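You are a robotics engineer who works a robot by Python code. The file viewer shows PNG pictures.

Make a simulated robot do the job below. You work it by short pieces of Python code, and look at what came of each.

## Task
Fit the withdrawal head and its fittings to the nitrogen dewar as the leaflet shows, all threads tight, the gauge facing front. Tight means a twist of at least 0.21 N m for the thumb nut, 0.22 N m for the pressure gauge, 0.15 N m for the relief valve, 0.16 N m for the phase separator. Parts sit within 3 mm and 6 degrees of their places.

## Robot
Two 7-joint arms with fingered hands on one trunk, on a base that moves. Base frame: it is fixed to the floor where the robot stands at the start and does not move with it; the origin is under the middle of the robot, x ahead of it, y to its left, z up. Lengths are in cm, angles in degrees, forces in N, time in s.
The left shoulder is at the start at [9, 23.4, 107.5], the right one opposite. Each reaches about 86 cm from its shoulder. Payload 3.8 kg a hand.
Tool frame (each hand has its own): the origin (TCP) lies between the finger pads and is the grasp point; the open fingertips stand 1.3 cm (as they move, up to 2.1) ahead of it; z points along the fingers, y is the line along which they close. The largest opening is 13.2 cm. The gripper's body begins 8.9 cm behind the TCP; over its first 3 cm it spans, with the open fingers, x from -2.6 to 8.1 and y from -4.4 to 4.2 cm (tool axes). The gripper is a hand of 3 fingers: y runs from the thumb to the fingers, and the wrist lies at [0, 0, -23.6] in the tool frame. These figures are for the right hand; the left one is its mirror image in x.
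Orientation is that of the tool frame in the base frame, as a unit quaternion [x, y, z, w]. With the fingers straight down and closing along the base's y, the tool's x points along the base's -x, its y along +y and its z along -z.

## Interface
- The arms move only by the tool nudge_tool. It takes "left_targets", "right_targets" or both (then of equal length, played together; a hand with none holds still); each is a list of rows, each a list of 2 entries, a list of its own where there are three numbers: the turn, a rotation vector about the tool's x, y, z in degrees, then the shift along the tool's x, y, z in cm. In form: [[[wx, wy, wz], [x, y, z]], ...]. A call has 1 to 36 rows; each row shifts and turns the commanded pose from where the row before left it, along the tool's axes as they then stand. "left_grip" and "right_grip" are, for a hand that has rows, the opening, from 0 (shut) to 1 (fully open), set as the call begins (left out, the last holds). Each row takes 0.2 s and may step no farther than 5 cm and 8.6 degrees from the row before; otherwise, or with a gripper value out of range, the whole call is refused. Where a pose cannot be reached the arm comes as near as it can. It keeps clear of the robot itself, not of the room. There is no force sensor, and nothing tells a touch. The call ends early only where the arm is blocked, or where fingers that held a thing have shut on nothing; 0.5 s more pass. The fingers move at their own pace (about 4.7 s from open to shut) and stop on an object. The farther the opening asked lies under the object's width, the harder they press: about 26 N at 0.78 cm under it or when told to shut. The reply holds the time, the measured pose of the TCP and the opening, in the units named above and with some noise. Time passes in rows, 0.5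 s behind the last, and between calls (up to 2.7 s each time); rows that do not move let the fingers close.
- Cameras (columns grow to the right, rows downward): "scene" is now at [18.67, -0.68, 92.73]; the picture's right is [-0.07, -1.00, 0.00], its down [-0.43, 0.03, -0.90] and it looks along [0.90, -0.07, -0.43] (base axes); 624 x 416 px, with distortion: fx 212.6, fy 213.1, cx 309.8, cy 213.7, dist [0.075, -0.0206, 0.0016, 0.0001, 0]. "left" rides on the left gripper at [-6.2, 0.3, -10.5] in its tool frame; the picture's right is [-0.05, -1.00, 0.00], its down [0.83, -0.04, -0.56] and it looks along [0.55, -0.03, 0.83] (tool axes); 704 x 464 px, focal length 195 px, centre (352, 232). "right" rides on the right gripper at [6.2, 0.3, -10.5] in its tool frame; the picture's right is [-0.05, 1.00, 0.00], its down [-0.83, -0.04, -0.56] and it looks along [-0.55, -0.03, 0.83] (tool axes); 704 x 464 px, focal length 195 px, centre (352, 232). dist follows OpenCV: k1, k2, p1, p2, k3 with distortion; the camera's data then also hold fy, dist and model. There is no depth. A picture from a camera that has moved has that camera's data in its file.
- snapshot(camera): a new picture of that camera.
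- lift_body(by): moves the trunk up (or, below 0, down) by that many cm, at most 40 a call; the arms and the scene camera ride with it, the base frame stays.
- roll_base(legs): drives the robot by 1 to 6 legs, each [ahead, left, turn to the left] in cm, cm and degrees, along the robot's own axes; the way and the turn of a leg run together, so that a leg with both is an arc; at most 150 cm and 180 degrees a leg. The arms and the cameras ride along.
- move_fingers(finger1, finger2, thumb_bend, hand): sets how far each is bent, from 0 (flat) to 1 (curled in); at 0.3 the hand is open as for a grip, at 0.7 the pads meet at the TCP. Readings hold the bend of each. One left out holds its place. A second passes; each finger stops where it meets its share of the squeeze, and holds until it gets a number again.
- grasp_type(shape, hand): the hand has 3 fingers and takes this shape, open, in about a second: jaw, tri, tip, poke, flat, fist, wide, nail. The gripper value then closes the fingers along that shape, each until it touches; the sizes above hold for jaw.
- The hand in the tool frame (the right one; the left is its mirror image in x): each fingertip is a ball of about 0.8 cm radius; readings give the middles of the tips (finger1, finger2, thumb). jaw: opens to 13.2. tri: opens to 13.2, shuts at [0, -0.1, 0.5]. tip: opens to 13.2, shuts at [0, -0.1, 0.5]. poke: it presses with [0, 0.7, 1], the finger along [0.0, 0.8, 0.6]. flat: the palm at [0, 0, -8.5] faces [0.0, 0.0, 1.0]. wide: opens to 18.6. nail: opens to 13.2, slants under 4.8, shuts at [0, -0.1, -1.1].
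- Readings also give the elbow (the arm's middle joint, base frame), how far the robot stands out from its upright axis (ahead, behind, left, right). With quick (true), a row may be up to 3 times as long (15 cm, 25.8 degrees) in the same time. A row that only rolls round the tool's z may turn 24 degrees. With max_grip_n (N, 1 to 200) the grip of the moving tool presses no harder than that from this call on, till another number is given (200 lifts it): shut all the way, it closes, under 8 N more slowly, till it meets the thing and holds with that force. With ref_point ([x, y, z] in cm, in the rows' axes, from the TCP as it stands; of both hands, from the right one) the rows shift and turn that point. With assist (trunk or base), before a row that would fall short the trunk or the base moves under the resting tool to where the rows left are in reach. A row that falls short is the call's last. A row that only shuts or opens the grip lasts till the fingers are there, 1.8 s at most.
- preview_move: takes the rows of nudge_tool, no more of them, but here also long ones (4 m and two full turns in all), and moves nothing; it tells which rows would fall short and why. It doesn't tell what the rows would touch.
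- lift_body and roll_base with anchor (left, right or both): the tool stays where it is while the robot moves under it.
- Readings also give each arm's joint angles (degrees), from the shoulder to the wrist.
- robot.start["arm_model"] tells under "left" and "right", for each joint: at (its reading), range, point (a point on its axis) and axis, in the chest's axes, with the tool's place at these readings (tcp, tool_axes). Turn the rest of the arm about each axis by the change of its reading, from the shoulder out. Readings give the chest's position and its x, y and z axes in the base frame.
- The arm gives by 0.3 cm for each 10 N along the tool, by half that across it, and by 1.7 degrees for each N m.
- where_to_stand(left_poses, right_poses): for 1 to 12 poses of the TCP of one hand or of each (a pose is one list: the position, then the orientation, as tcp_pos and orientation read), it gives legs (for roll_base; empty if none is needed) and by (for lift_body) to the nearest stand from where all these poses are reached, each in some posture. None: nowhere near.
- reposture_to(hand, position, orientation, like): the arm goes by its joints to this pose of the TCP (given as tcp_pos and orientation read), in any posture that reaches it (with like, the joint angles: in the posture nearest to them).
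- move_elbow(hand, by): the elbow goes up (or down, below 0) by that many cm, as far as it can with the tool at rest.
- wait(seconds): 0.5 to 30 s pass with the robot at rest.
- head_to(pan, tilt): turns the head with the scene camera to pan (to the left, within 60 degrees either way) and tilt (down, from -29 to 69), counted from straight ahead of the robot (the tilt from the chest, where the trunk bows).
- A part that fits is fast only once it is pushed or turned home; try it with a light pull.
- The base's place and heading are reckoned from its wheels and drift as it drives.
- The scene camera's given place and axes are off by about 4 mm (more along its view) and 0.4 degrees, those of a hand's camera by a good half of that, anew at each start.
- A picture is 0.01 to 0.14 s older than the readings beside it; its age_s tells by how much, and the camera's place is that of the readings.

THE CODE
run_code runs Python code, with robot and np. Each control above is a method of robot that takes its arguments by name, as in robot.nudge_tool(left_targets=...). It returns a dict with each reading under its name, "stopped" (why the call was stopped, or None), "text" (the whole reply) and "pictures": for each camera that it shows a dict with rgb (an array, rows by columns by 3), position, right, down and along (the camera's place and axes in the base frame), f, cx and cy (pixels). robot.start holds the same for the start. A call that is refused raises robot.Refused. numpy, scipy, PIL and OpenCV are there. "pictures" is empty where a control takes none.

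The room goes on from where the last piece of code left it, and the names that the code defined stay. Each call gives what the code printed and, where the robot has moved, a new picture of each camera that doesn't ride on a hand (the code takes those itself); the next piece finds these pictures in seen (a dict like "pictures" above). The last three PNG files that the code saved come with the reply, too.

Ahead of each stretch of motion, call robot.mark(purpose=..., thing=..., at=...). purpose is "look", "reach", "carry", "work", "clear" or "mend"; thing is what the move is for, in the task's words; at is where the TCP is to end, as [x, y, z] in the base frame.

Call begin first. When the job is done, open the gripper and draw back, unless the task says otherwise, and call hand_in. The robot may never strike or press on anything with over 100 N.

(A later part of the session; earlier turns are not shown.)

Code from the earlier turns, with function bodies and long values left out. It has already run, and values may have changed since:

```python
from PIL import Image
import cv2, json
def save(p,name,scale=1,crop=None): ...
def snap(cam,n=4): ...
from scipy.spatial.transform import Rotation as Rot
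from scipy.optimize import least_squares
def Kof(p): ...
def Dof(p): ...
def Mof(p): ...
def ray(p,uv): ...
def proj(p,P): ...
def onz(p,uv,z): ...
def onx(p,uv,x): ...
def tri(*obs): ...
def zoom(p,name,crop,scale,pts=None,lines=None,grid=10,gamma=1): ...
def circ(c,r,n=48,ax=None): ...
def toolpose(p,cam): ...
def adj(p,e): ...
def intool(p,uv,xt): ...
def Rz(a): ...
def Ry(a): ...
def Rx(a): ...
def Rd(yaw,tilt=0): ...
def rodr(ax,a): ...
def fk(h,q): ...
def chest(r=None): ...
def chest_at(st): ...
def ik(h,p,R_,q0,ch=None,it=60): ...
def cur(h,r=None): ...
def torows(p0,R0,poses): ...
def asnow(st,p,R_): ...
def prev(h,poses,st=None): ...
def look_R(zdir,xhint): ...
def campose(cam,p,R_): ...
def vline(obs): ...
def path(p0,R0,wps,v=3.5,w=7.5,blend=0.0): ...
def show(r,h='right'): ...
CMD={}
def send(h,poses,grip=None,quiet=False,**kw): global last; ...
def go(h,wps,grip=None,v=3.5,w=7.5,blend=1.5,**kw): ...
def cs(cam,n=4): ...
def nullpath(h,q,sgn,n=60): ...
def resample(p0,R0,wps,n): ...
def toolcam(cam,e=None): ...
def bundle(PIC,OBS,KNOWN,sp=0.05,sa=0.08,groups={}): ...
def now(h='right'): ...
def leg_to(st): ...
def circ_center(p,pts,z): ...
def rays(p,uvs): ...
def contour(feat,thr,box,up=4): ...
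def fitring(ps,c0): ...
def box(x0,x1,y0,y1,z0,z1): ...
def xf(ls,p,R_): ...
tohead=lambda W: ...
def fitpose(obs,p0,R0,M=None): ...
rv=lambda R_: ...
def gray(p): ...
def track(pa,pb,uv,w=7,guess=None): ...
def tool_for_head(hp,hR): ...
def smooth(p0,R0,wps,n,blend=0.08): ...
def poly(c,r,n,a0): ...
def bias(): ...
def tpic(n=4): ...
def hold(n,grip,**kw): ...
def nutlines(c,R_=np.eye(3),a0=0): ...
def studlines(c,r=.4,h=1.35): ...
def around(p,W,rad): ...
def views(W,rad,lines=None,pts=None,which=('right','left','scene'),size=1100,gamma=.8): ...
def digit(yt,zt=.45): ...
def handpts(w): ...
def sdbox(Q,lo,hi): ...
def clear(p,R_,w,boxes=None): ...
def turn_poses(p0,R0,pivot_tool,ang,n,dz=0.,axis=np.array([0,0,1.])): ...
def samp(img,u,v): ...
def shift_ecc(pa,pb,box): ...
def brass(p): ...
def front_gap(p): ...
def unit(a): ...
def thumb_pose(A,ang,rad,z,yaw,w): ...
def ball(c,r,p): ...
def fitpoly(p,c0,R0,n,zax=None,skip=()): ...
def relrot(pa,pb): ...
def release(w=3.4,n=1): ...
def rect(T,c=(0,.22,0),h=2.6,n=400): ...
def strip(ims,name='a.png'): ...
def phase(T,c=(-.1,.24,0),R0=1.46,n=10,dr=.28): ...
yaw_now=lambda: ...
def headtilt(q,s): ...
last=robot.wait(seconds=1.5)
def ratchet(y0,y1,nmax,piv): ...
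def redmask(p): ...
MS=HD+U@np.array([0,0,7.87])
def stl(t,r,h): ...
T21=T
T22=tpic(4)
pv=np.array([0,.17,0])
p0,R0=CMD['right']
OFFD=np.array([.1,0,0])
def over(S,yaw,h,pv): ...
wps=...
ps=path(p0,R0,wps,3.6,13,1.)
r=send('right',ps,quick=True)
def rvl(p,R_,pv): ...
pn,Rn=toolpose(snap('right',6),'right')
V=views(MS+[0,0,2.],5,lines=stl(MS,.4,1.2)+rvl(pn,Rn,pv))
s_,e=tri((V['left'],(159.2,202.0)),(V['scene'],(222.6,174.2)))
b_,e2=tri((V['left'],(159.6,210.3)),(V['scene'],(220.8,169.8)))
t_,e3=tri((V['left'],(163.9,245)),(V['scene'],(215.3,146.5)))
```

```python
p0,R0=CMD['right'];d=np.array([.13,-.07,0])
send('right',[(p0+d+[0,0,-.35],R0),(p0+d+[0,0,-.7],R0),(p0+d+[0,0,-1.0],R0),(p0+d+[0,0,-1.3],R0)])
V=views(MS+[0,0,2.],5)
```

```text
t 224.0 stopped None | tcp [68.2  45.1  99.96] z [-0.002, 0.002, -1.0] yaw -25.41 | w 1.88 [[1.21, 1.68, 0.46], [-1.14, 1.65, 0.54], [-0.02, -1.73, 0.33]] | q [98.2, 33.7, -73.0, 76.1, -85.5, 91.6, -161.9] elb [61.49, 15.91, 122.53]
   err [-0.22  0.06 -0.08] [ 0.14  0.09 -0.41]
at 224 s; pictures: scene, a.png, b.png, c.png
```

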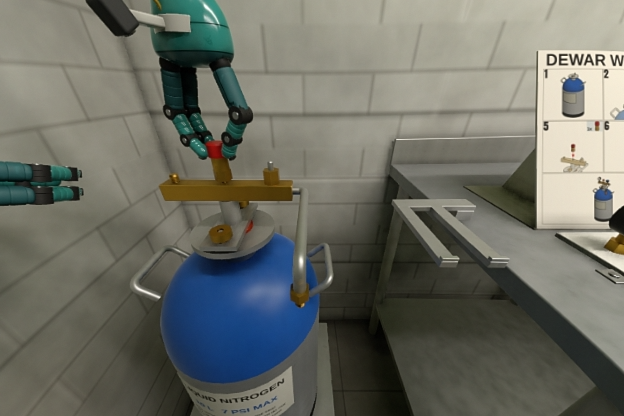

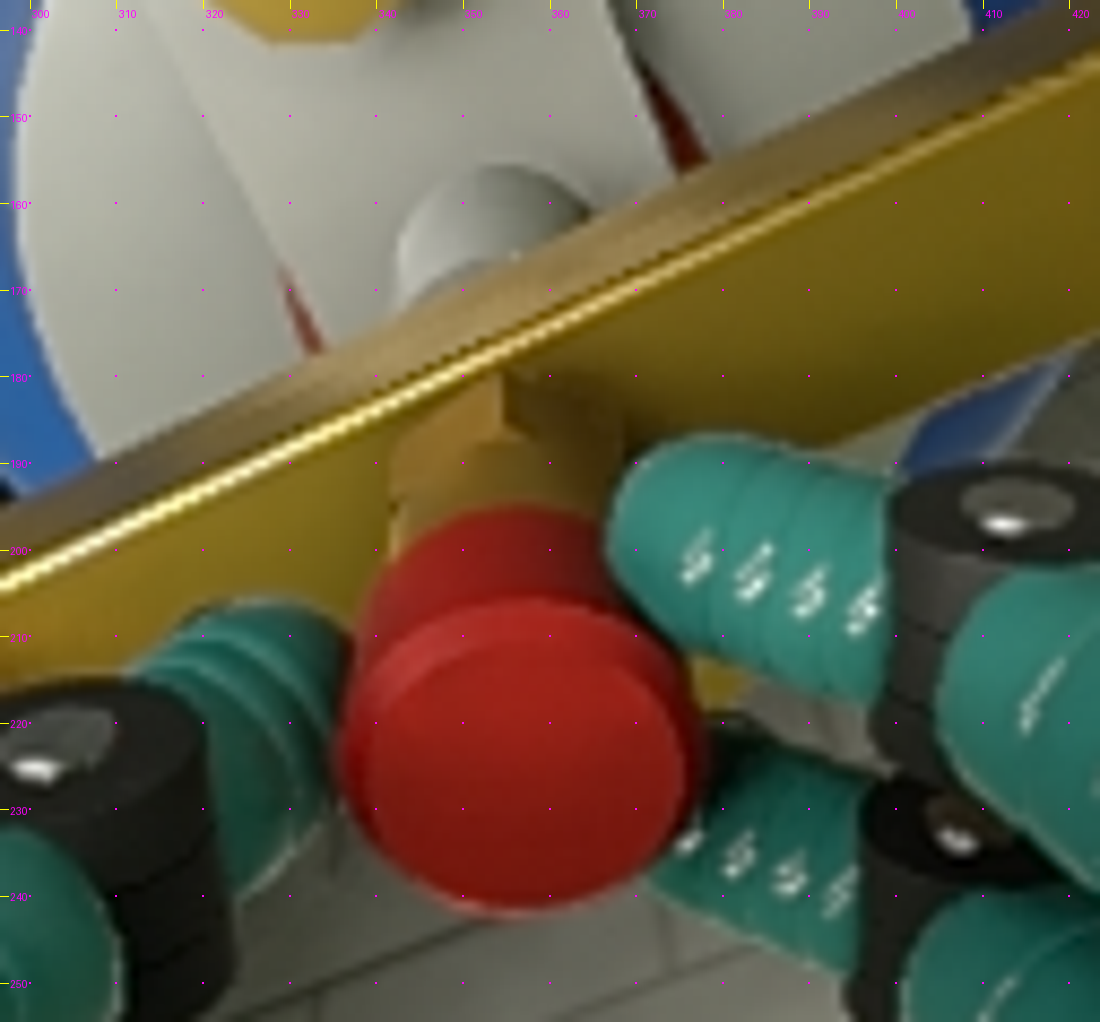

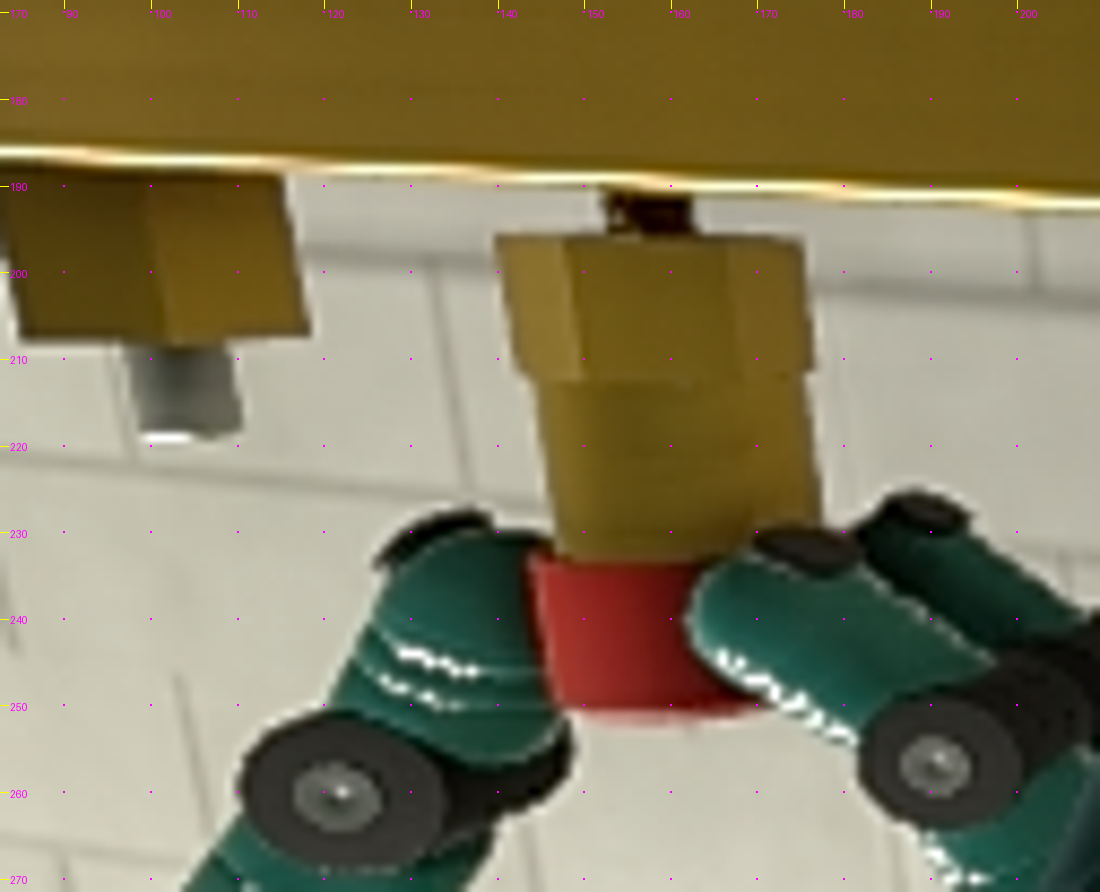

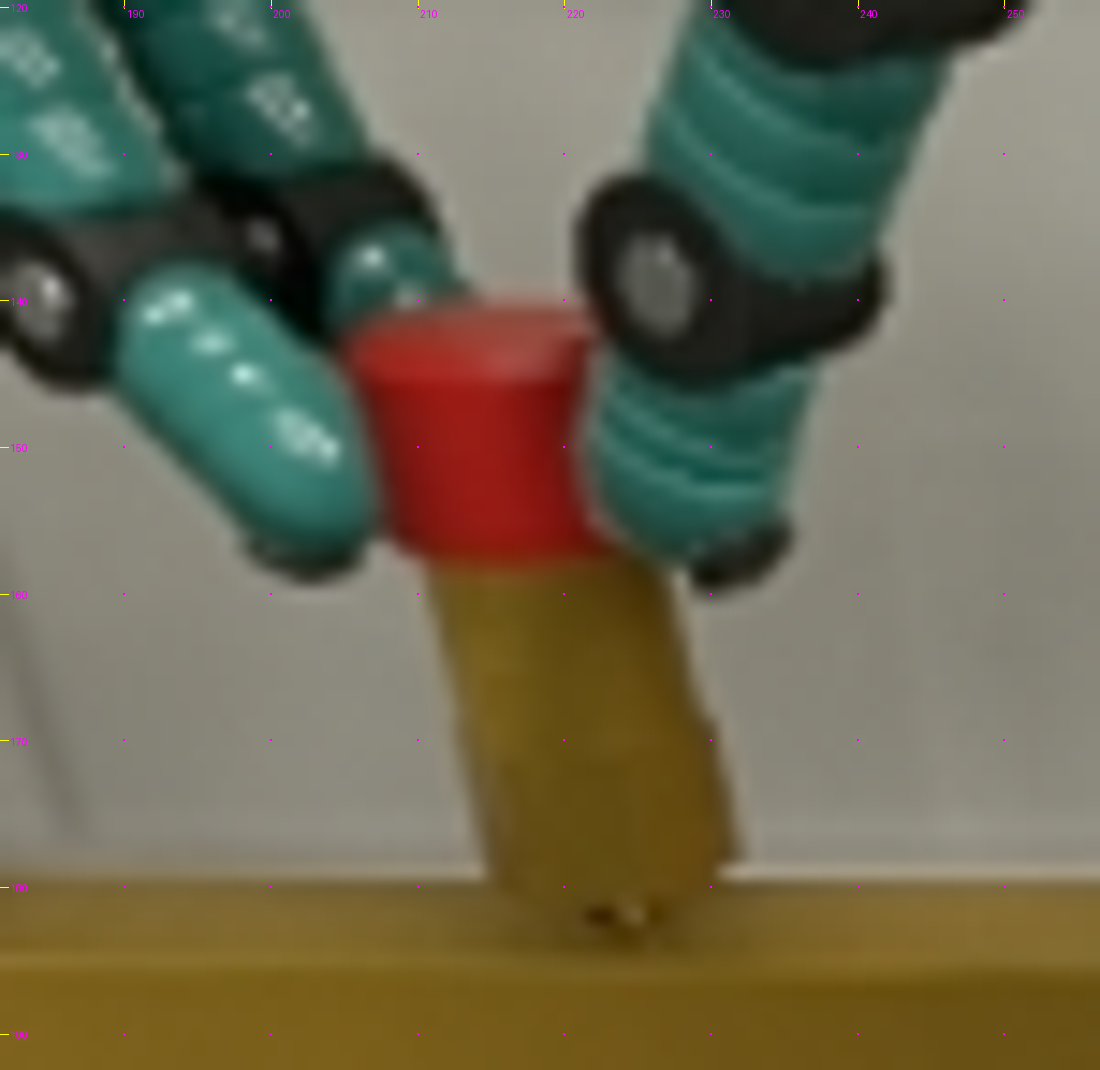

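```python
def gapL(cols,v0=186,v1=204,Lp=None):
    Lp=Lp or snap('left',5);a=np.asarray(Lp['rgb'],float)[v0:v1][:,cols];
    b=a[...,2]-.45*a[...,0];f=np.clip((b-(-20))/(85+20),0,1);return f.sum(0).mean().round(2),b.mean(1).round()
MC=[145,146,147,148,149,166,167,168,169,170]
print(gapL(MC))
def screw(ang,pv,dzs,first=.5):
    p0,R0=CMD['right'];A=p0+R0@pv;n=int(np.ceil(abs(ang)/23.9+ (1-first)));w=np.ones(n);w[0]=first;c=np.cumsum(w)/w.sum();out=[]
    for u in c:
        R_=Rz(ang*u)@R0;out.append((A-R_@pv+[0,0,np.interp(u,*dzs)],R_))
    return out
robot.mark(purpose="work",thing="relief valve",at=[68.2,45.3,99.5])
r=send('right',screw(-328,pv,([0,.2,1],[0,-.26,-.36])),quick=True);print(r["right joints allow a turn about the tool's z of"])
print(gapL(MC))
V=views(MS+[0,0,2.],5,size=800)
```

```text
(np.float64(5.65), array([-27., -29., -23.,  40.,  65.,  48.,  68.,  73.,  75.,  64.,   1., -17., -24., -26., -26., -26., -26., -26.]))
t 227.5 stopped None | tcp [68.31 45.18 99.82] z [0.004, -0.004, -1.0] yaw 6.42 | w 1.95 [[1.21, 1.65, 0.4], [-1.14, 1.65, 0.54], [-0.02, -1.73, 0.33]] | q [106.5, 35.0, -86.8, 76.0, -75.3, 83.0, 164.9] elb [60.76, 16.26, 126.25]
   err [-0.2   0.16  0.14] [-0.21 -0.24 -0.58]
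[10.0, -330.0]
(np.float64(4.21), array([-28., -33., -24.,  29.,  55.,  50.,  69.,  79.,  28., -11., -21., -24., -26., -26., -26., -26., -26., -27.]))
at 227 s; pictures: scene, a.png, b.png, c.png
```

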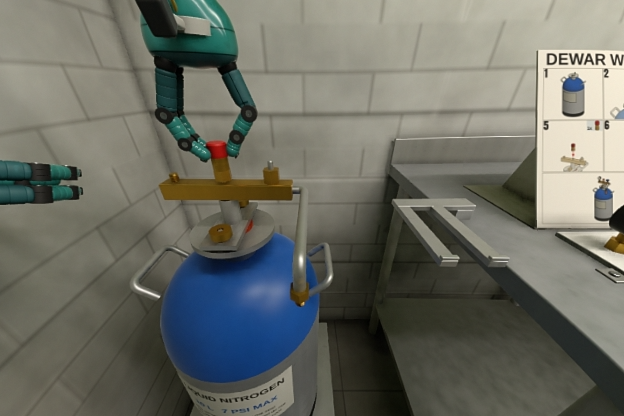

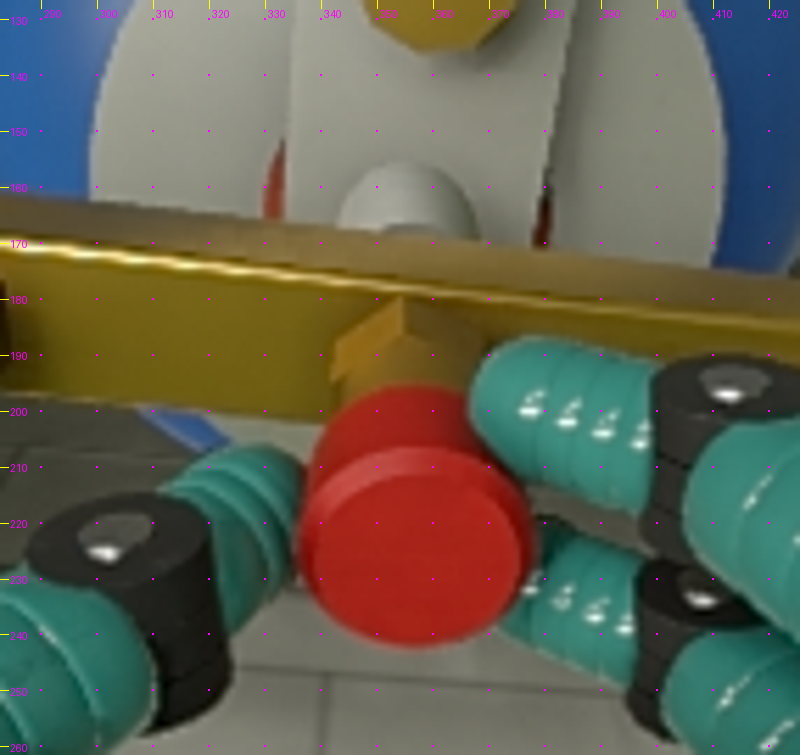

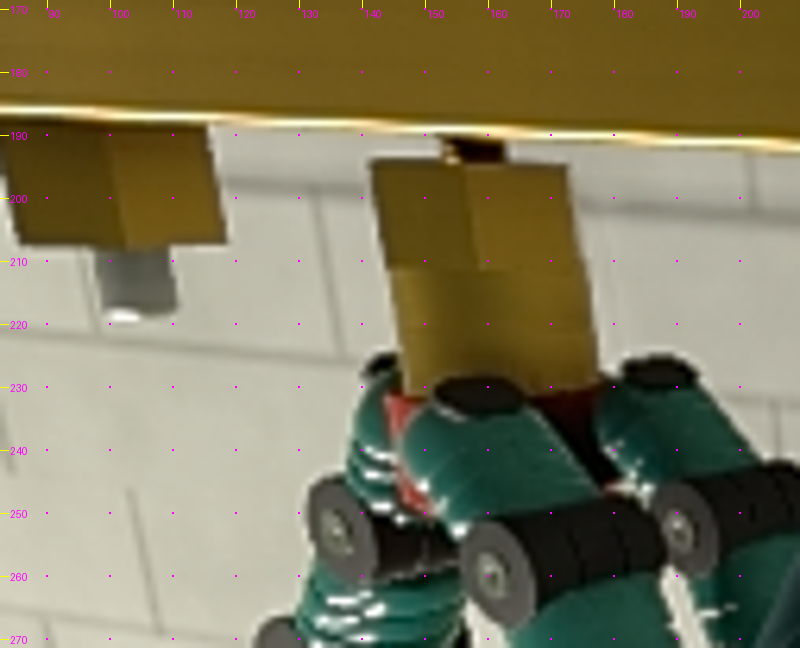

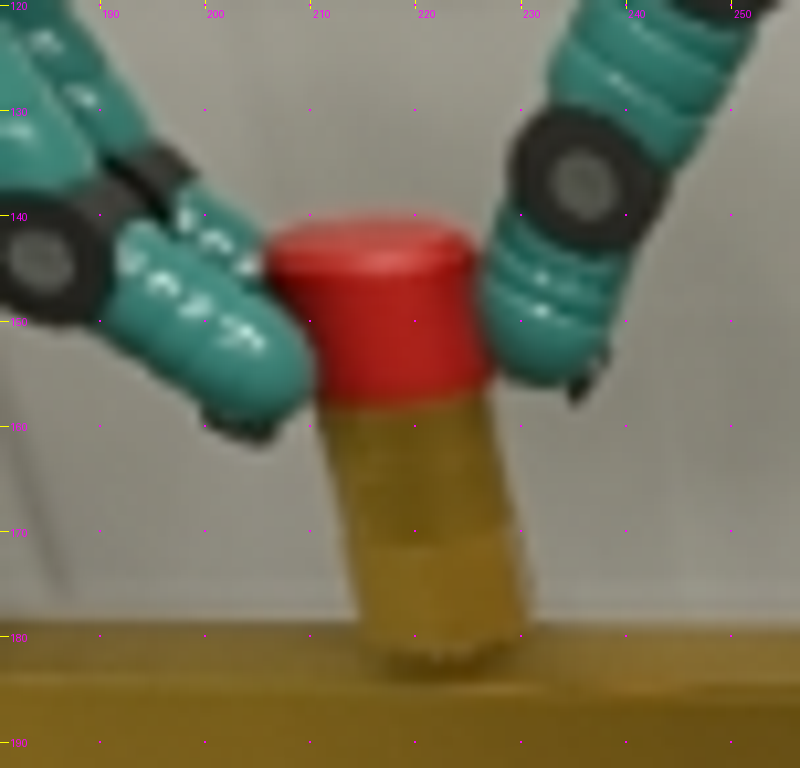

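```python
ALW="right joints allow a turn about the tool's z of"
def back(ang,pv,w,dz=0.):
    return send('right',[CMD['right']]+screw(ang,pv,([0,.3,1],[0,dz,dz])),grip=w/13.2,quick=True)
def fwd(ang,pv,dz,**kw):
    return send('right',[CMD['right']]*2+screw(ang,pv,([0,1],[0,dz])),grip=0,quick=True,**kw)
r=back(326,pv,3.0,.13);print(r[ALW],gapL(MC)[0]);Ta=tpic(3)
r=fwd(-326,pv,-.12);print(r[ALW],gapL(MC)[0]);Tb=tpic(3)
def cr(T,b=(320,165,395,250),s=7): return np.asarray(Image.fromarray((255*(np.clip(T['rgb'],0,255)/255)**.75).astype('uint8')).crop(b).resize(((b[2]-b[0])*s,(b[3]-b[1])*s),Image.BICUBIC))
V=views(MS+[0,0,2.],5,size=700);strip([cr(Ta),cr(Tb)])
```

```text
t 231.7 stopped None | tcp [ 68.23  45.11 100.  ] z [0.006, -0.001, -1.0] yaw -27.18 | w 2.88 [[1.21, 2.25, 0.45], [-1.2, 2.23, 0.5], [0.08, -2.32, 0.52]] | q [97.8, 33.6, -72.3, 76.5, -86.4, 92.1, -159.6] elb [61.25, 16.02, 122.12]
   err [-0.18  0.07  0.19] [-0.08 -0.33 -0.18]
[330.0, -10.0] 4.03
t 236.2 stopped None | tcp [68.36 45.09 99.68] z [0.004, -0.004, -1.0] yaw 6.77 | w 1.78 [[1.15, 1.7, 0.5], [-1.27, 1.66, 0.48], [0.05, -1.74, 0.34]] | q [105.5, 34.9, -85.9, 76.1, -76.2, 83.2, 164.7] elb [61.08, 16.55, 126.02]
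   err [-0.15  0.07 -0.01] [-0.21 -0.24 -0.23]
[10.0, -330.0] 3.32
at 236 s; pictures: scene, b.png, c.png, a.png
```

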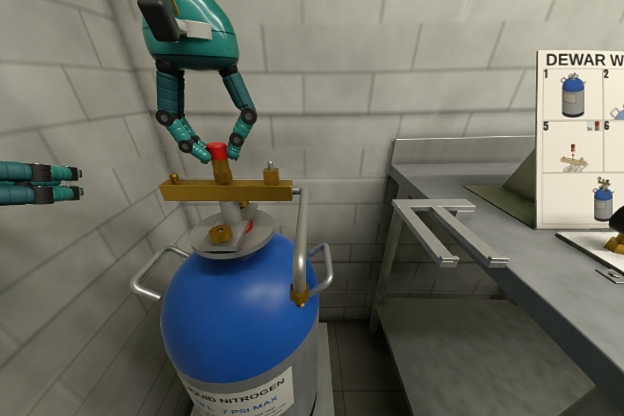

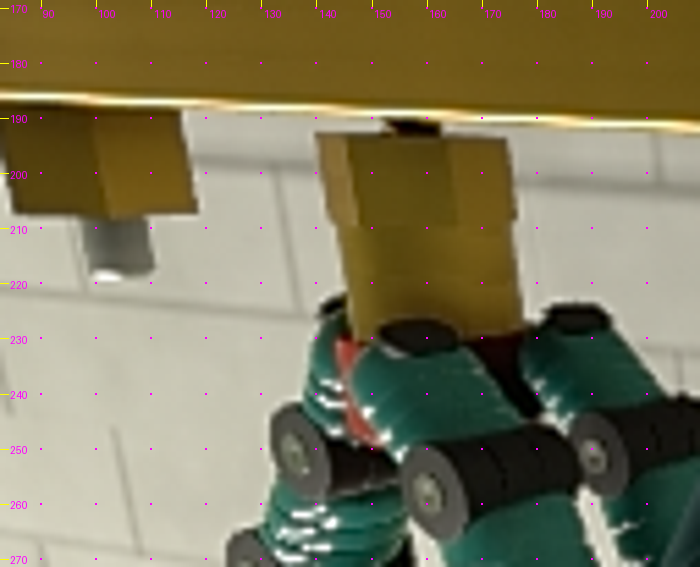

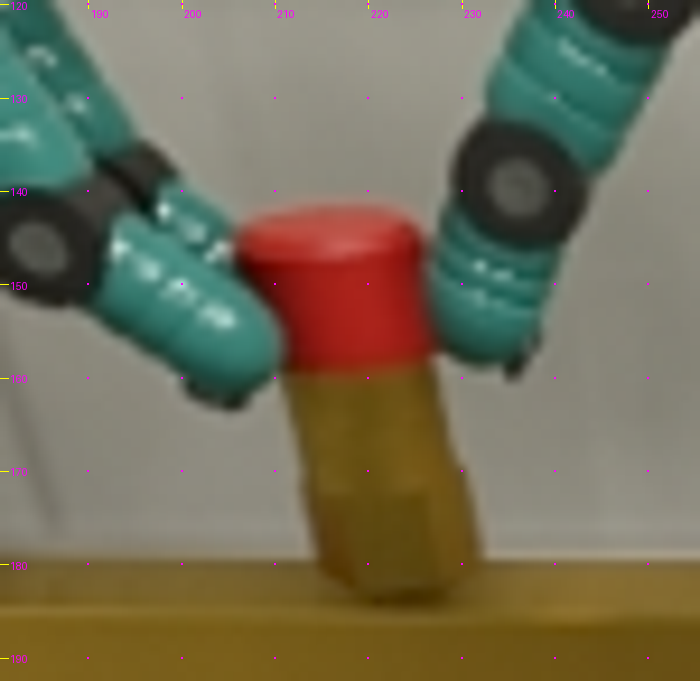

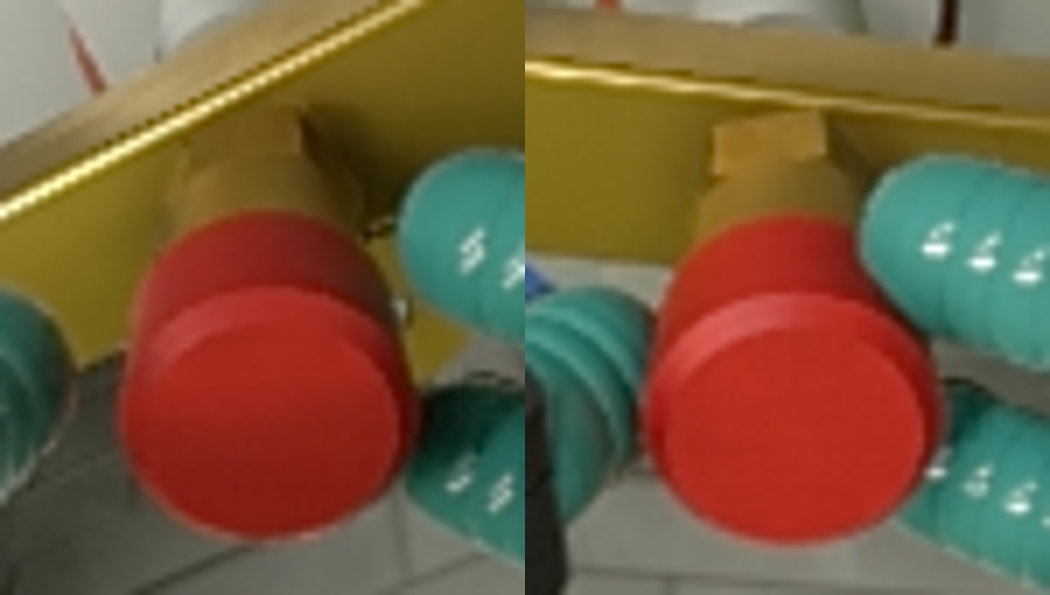

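```python
ims=[]
for k in range(2):
    r=back(326,pv,3.0,.02);print(r[ALW],gapL(MC)[0]);Ta=tpic(3)
    r=fwd(-326,pv,-.10);g=gapL(MC)[0];print(r[ALW],g);Tb=tpic(3);ims+=[cr(Ta,s=5),cr(Tb,s=5)]
    if r['stopped'] or g<1.2: break
V=views(MS+[0,0,2.],5,size=700);strip(ims)
```

```text
t 240.8 stopped None | tcp [68.33 45.01 99.65] z [0.002, 0.001, -1.0] yaw -27.43 | w 2.99 [[1.24, 2.34, 0.46], [-1.19, 2.27, 0.51], [0.07, -2.42, 0.35]] | q [97.4, 33.5, -72.3, 76.2, -86.5, 92.1, -159.8] elb [61.49, 15.79, 122.12]
   err [-0.08 -0.03 -0.06] [ 0.08 -0.14 -0.43]
[330.0, -10.0] 3.17
t 245.8 stopped None | tcp [68.4  45.04 99.46] z [0.0, 0.0, -1.0] yaw 6.88 | w 1.83 [[1.26, 1.7, 0.49], [-1.21, 1.63, 0.48], [0.02, -1.68, 0.39]] | q [105.4, 34.8, -86.2, 75.6, -75.9, 83.0, 164.2] elb [61.02, 16.28, 126.33]
   err [-0.11  0.02 -0.15] [ 0.    0.   -0.12]
[10.0, -330.0] 2.59
t 250.8 stopped None | tcp [68.4  45.03 99.48] z [0.001, -0.002, -1.0] yaw -27.41 | w 3.04 [[1.18, 2.34, 0.51], [-1.22, 2.28, 0.47], [-0.06, -2.39, 0.38]] | q [97.3, 33.3, -72.5, 75.7, -86.6, 91.9, -160.1] elb [61.45, 15.98, 121.96]
   err [-0.01 -0.01 -0.15] [-0.14 -0.08 -0.41]
[330.0, -10.0] 2.39
t 255.4 stopped None | tcp [68.46 45.   99.38] z [0.004, 0.002, -1.0] yaw 6.65 | w 1.65 [[1.17, 1.72, 0.48], [-1.19, 1.48, 0.53], [0.0, -1.73, 0.34]] | q [105.0, 34.9, -85.7, 75.8, -76.5, 83.1, 164.5] elb [60.81, 16.08, 126.25]
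   err [-0.05 -0.02 -0.15] [ 0.13 -0.22 -0.35]
[10.0, -330.0] 1.35
at 255 s; pictures: scene, b.png, c.png, a.png
```

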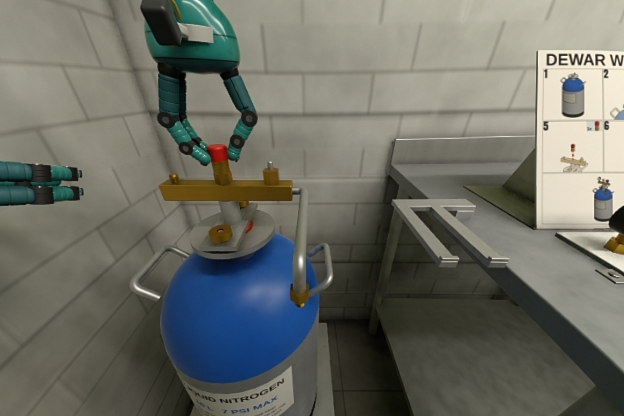

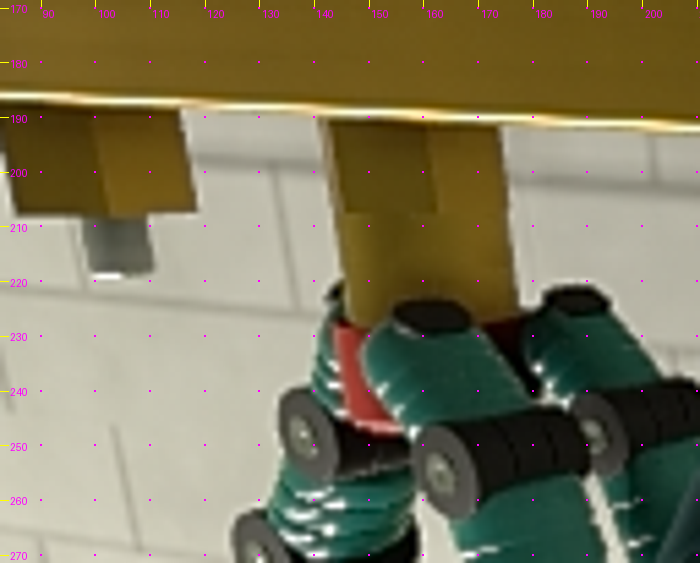

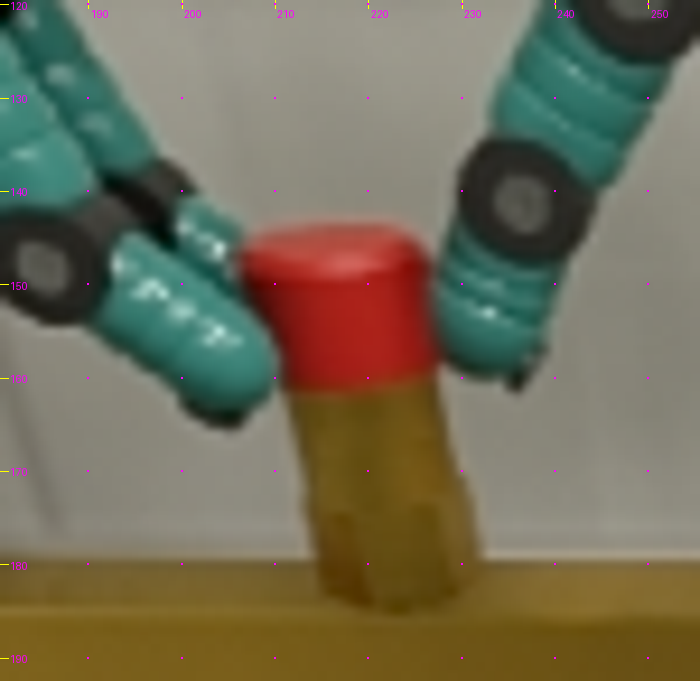

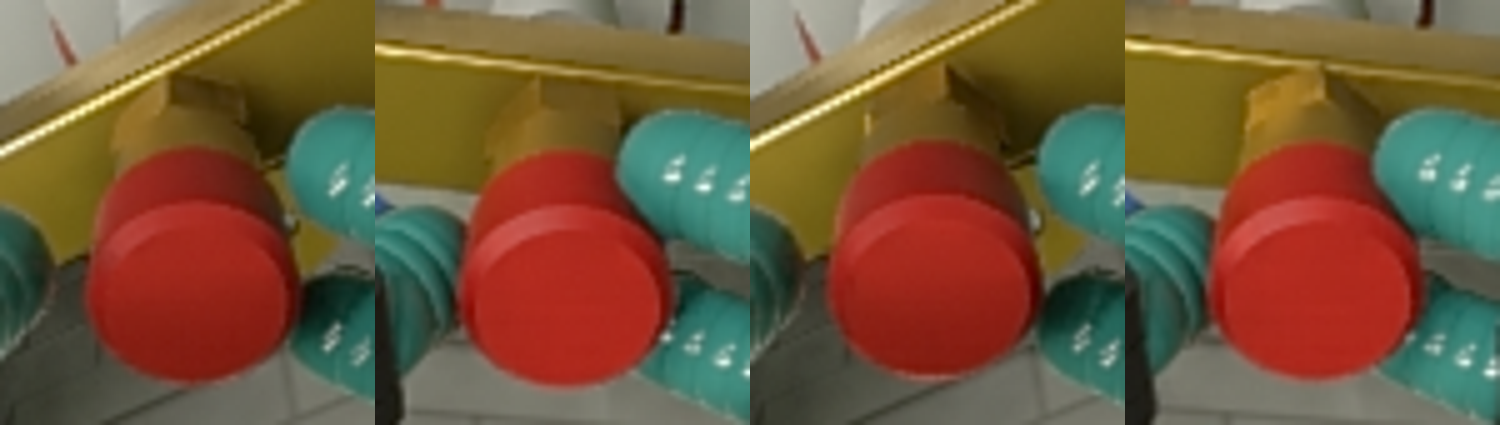

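```python
def capc(T):
    m=redmask(T).astype('uint8');m[:180]=0;m[260:]=0;m[:,:325]=0;m[:,390:]=0
    n,l,st,ce=cv2.connectedComponentsWithStats(m);k=1+st[1:,4].argmax();ys,xs=np.nonzero(l==k)
    rows=(ys>=222)&(ys<=228);cols=(xs>=353)&(xs<=359);return xs[rows].mean().round(2),ys[cols].mean().round(2)
print(capc(T22),capc(Ta),capc(Tb))
def back2(ang,pv,w,d):
    ps=screw(ang,pv,([0,1],[0,0]));n=len(ps);ps=[(p+np.array(d)*min(1,(i+1)/4),R_) for i,(p,R_) in enumerate(ps)]
    return send('right',[CMD['right']]+ps,grip=w/13.2,quick=True)
r=back2(326,pv,3.0,[-.12,.05,.05]);Ta=tpic(3);print(capc(Ta));ims=[cr(Ta,s=5)]
r=fwd(-150,pv,-.04,max_grip_n=20);Tb=tpic(3);print(capc(Tb));ims+=[cr(Tb,s=5)]
V=views(MS+[0,0,2.],5,size=700);strip(ims)
```

```text
(np.float64(357.14), np.float64(218.35)) (np.float64(355.43), np.float64(216.0)) (np.float64(357.36), np.float64(216.14))
t 259.9 stopped None | tcp [68.18 45.02 99.53] z [-0.003, -0.003, -1.0] yaw -27.18 | w 2.96 [[1.2, 2.29, 0.54], [-1.16, 2.37, 0.48], [-0.01, -2.4, 0.44]] | q [97.4, 33.3, -72.4, 75.9, -86.4, 92.1, -160.0] elb [61.36, 15.69, 122.25]
   err [-0.11 -0.07 -0.05] [-0.2   0.16 -0.18]
(np.float64(356.64), np.float64(217.57))
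t 263.0 stopped None | tcp [68.3  45.42 99.33] z [-0.0, 0.002, -1.0] yaw -177.02 | w 1.78 [[1.15, 1.52, 0.34], [-1.23, 1.69, 0.54], [0.05, -1.59, 0.43]] | q [100.0, 33.4, -76.7, 75.2, -83.4, 88.9, -10.6] elb [61.64, 16.59, 123.21]
   err [-0.06  0.01 -0.21] [ 0.11  0.   -0.02]
(np.float64(359.0), np.float64(218.86))
at 263 s; pictures: scene, b.png, c.png, a.png
```

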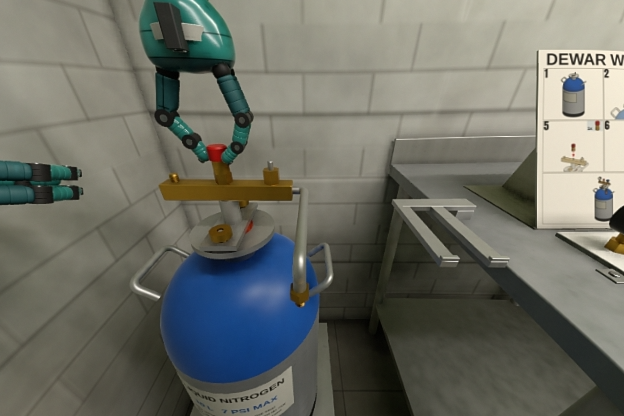

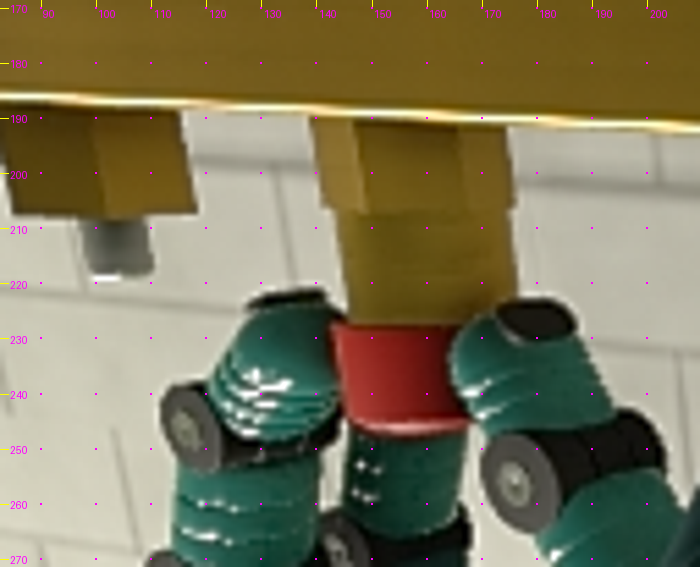

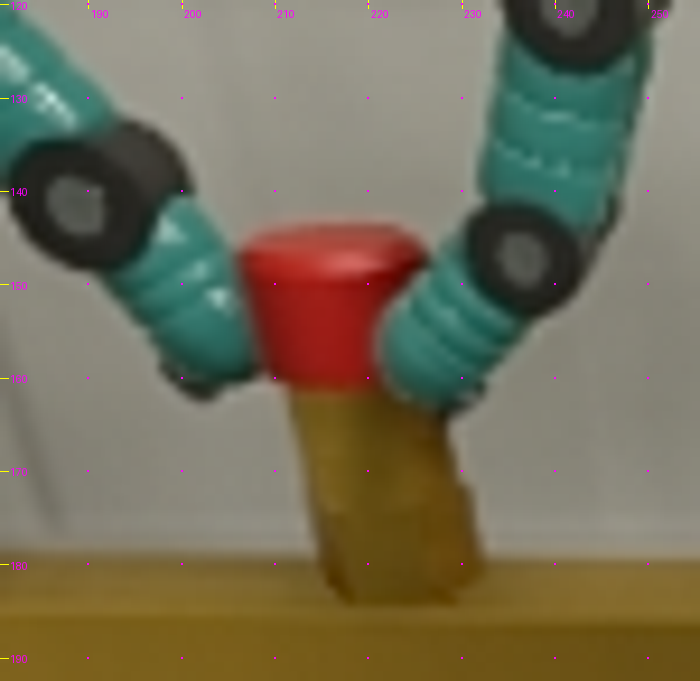

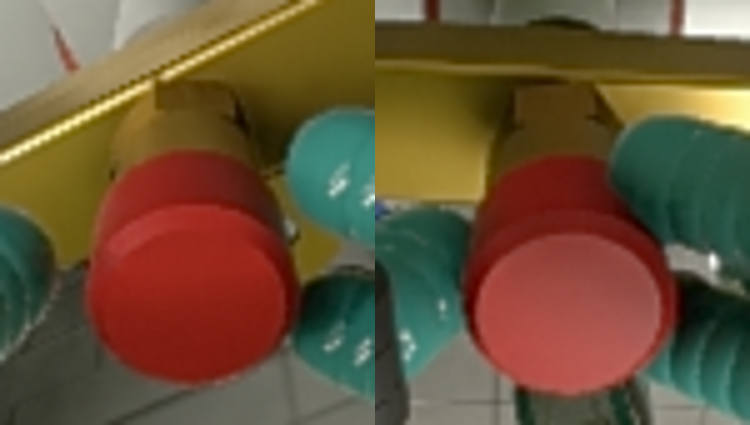

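```python
La=snap('left',4)
ps=turn_poses(*CMD['right'],pv,-45,5)
r=send('right',ps,grip=0,max_grip_n=26,quick=True);Tc=tpic(3);print(capc(Tc));Lb=snap('left',4)
strip([cr(Tb,s=6),cr(Tc,s=6)]);strip([cr(La,(125,180,195,265),7),cr(Lb,(125,180,195,265),7)],'b.png')
```

```text
t 264.4 stopped None | tcp [68.86 45.08 99.26] z [0.002, -0.005, -1.0] yaw -222.35 | w 1.75 [[1.26, 0.86, 0.16], [-1.2, 2.04, 0.44], [-0.09, -1.54, 0.34]] | q [100.7, 33.7, -78.2, 74.5, -82.5, 88.4, 33.8] elb [61.32, 16.34, 123.42]
   err [ 0.38 -0.29 -0.28] [-0.3  -0.13 -0.35]
(np.float64(359.09), np.float64(232.27))
at 264 s; pictures: scene, a.png, b.png
```

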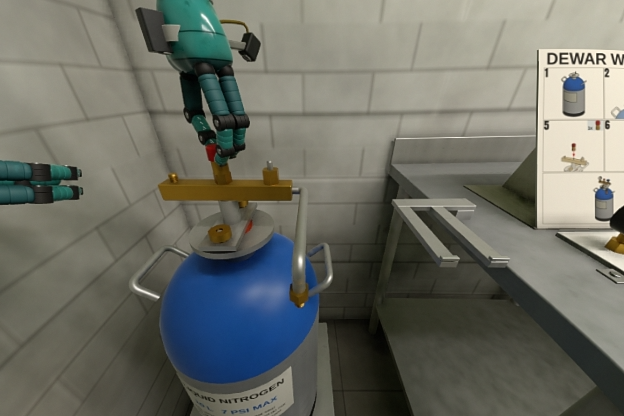

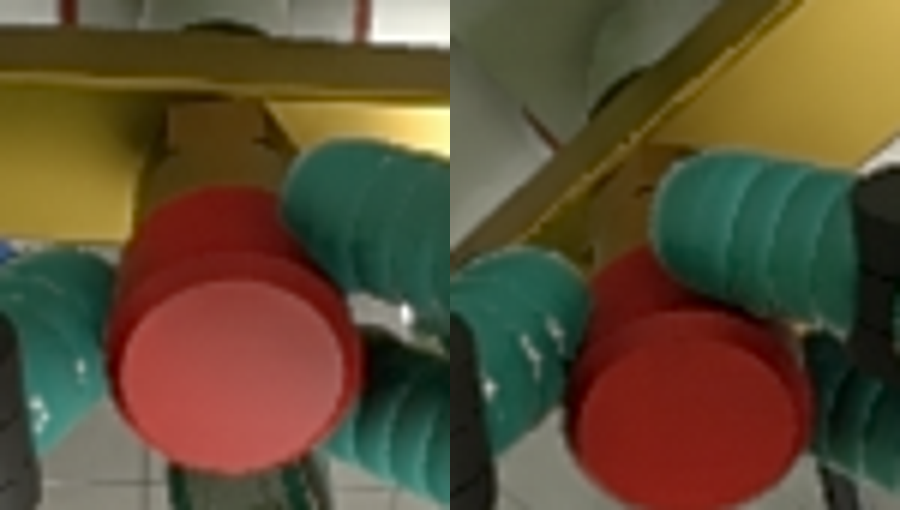

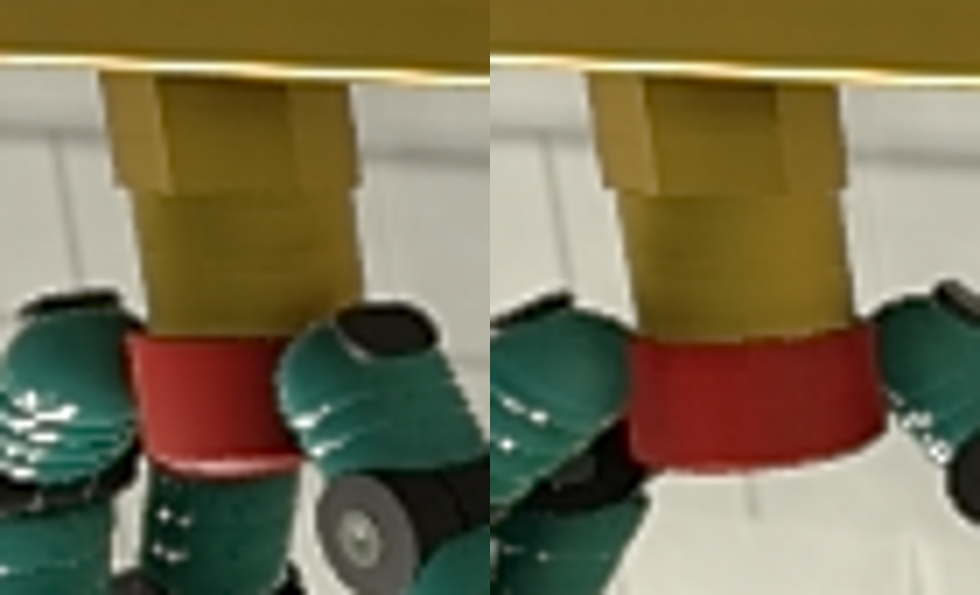

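```python
pa=cs('right',6);qa=last['right_joint angles']
robot.mark(purpose="clear",thing="relief valve",at=[68.3,45.3,104])
r=hold(2,4.2/13.2)
pb=cs('right',6);Lc=snap('left',4)
print(relrot(pa,pb))
strip([cr(La,(125,180,195,265),6),cr(Lb,(125,180,195,265),6),cr(Lc,(125,180,195,265),6)],'b.png')
Image.fromarray(np.vstack([np.clip(pa['rgb'],0,255).astype('uint8'),np.clip(pb['rgb'],0,255).astype('uint8')])).save('a.png')
```

```text
t 265.8 stopped None | tcp [68.47 45.41 99.42] z [-0.003, -0.003, -1.0] yaw -222.45 | w 4.29 [[1.21, 2.99, 0.47], [-1.21, 2.85, 0.55], [0.03, -2.99, 0.47]] | q [100.8, 33.5, -78.1, 74.9, -82.2, 88.3, 34.3] elb [61.36, 16.49, 123.67]
   err [-0.01  0.04 -0.12] [-0.17  0.19 -0.45]
(array([-0.5 ,  0.29,  0.1 ]), [0.072, 0.164, 0.026], 58, np.float64(0.185))
at 266 s; pictures: scene, b.png, a.png
```

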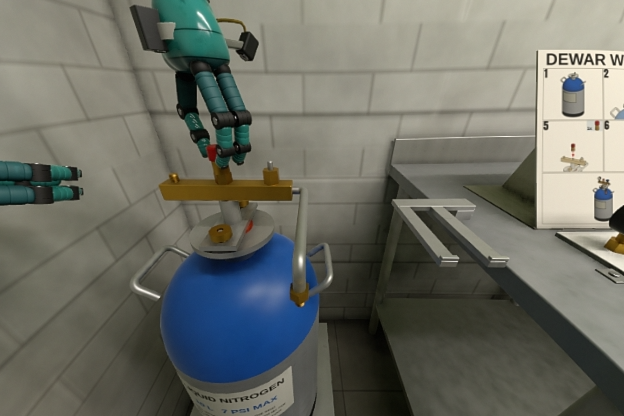

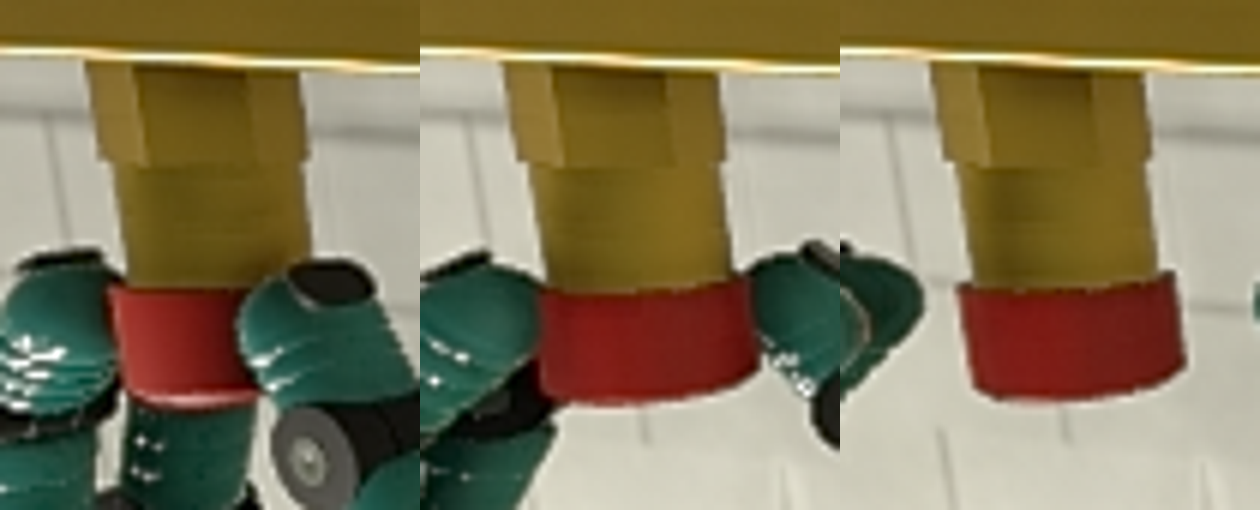

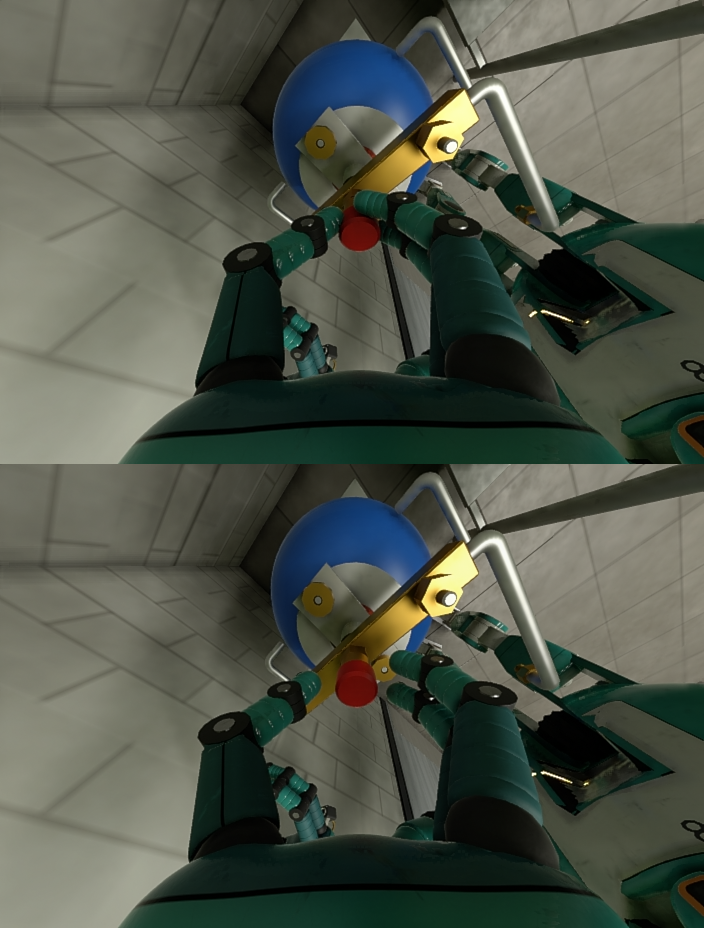

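```python
robot.mark(purpose="work",thing="relief valve",at=[68.4,45.3,99.5])
print(capc(tpic(3)))
p0,R0=CMD['right'];p1=p0+R0@np.array([-.08,0,0])
r=send('right',[(p1,R0)]*4+turn_poses(p1,R0,pv+[.08,0,0],-20,3),grip=0,max_grip_n=16)
pa=cs('right',8);Ta=tpic(3);print(capc(Ta));Ld=snap('left',4)
strip([cr(Lc,(125,180,195,265),6),cr(Ld,(125,180,195,265),6),cr(Ta,s=6)],'b.png')
```

```text
(np.float64(356.07), np.float64(216.97))
t 268.8 stopped None | tcp [68.44 45.27 99.31] z [-0.003, -0.005, -1.0] yaw -242.01 | w 2.03 [[1.24, 1.46, 0.34], [-1.22, 1.62, 0.5], [0.07, -1.76, 0.3]] | q [101.2, 33.7, -78.8, 74.8, -81.6, 88.0, 53.6] elb [61.16, 16.48, 123.69]
   err [-0.04 -0.12 -0.23] [-0.29  0.18 -0.01]
(np.float64(356.43), np.float64(216.93))
at 269 s; pictures: scene, b.png
```

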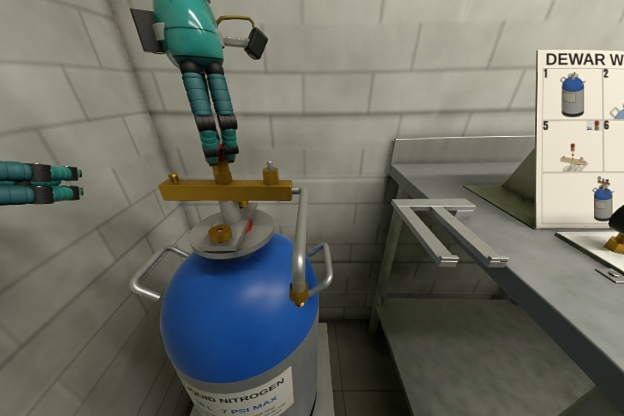

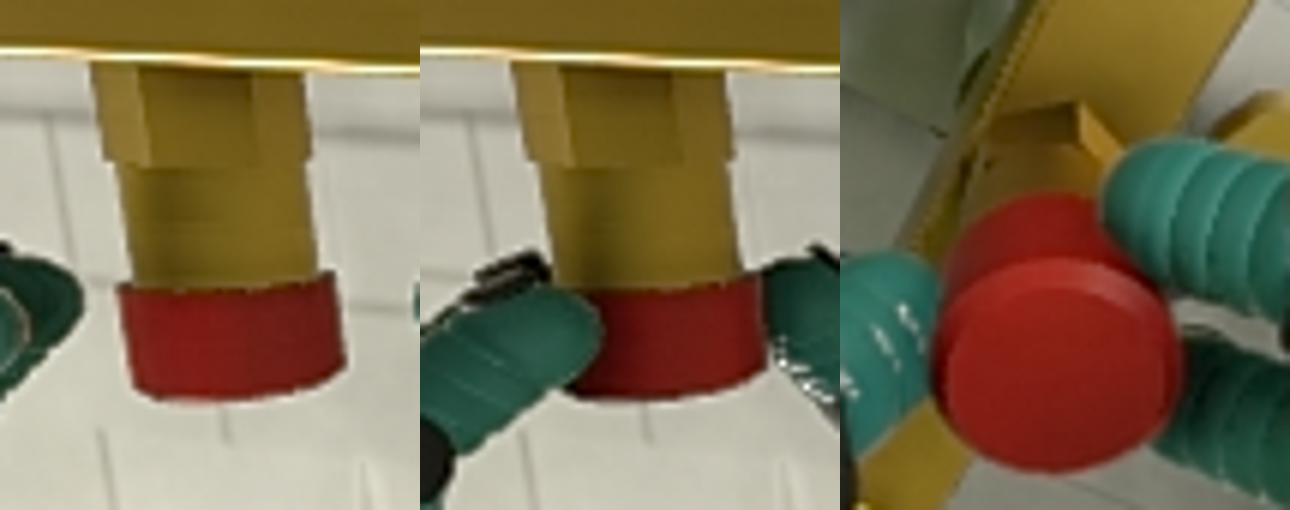

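```python
robot.mark(purpose="clear",thing="relief valve",at=[68.3,45.3,104])
r=hold(1,4.2/13.2)
pb=cs('right',8)
print(relrot(pa,pb),relrot(pb,pa))
print(np.degrees(Rot.from_matrix(Mof(pb)@Mof(pa).T).as_rotvec()))
```

```text
t 270.1 stopped None | tcp [68.36 45.5  99.34] z [-0.002, -0.003, -1.0] yaw -242.1 | w 4.28 [[1.24, 2.85, 0.49], [-1.21, 2.77, 0.5], [-0.03, -2.87, 0.35]] | q [101.2, 33.6, -78.8, 74.8, -81.6, 88.0, 53.9] elb [61.21, 16.51, 123.51]
   err [-0.12  0.11 -0.2 ] [-0.2   0.12 -0.1 ]
(array([-0.07,  0.07, -0.01]), [0.055, -0.016, -0.239], 50, np.float64(0.075)) (array([ 0.05, -0.05,  0.02]), [-0.082, -0.002, 0.229], 56, np.float64(0.059))
[ 0.03  0.15 -0.27]
at 270 s; pictures: scene
```

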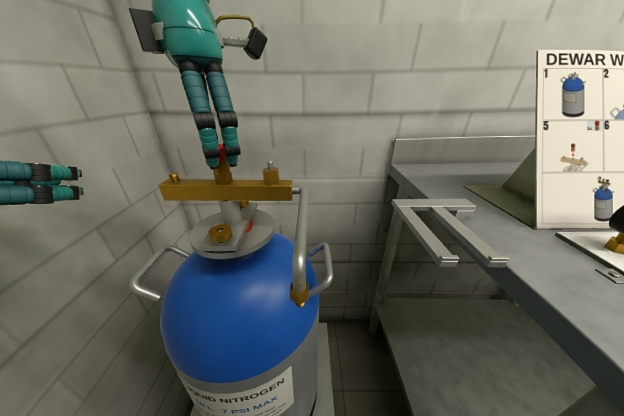

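```python
def fitcap(T):
    a=np.asarray(T['rgb'],'float32');s=(a[...,0]-a[...,1])/(a[...,0]+a[...,1]+10)
    out=[];c0=np.array([356.,224.])
    for th in np.radians(np.r_[np.arange(10,171,8),np.arange(245,290,6)]):
        d=np.array([np.cos(th),np.sin(th)]);t=np.arange(8,38,.1);uv=(c0+np.outer(t,d)).astype('float32');v=cv2.remap(s,uv[:,:1],uv[:,1:],cv2.INTER_LINEAR)[:,0]
        g=np.convolve(np.gradient(v),np.ones(9),'same');out.append(c0+d*t[g.argmin()])
    out=np.array(out);top=out[:,1]>215
    def f(x):
        r=[]
        for uv,tp in zip(out,top): W=onz(T,uv,x[2]+(.1 if tp else 1.62));r.append(np.linalg.norm(W[:2]-x[:2])-1.25)
        return r
    s_=least_squares(f,[0,.2,-.6],loss='cauchy',f_scale=.02);return s_.x.round(3),np.median(np.abs(s_.fun)).round(3)
Tn=tpic(5)
for T in (T21,T22,Tb,Tc,Ta,Tn): print(fitcap(T),capc(T))
strip([cr(T22,s=5),cr(Tb,s=5),cr(Ta,s=5),cr(Tn,s=5)])
```

```text
(array([-0.16,  0.32, -0.54]), np.float64(0.009)) (np.float64(359.29), np.float64(220.5))
(array([ 0.05,  0.18, -0.67]), np.float64(0.014)) (np.float64(357.14), np.float64(218.35))
(array([ 0.28,  0.33, -1.24]), np.float64(0.019)) (np.float64(359.0), np.float64(218.86))
(array([-0.48,  0.3 , -0.91]), np.float64(0.022)) (np.float64(359.09), np.float64(232.27))
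(array([ 0.01,  0.08, -0.77]), np.float64(0.017)) (np.float64(356.43), np.float64(216.93))
(array([ 0.15,  0.09, -0.79]), np.float64(0.01)) (np.float64(355.14), np.float64(217.22))
at 270 s; pictures: a.png
```

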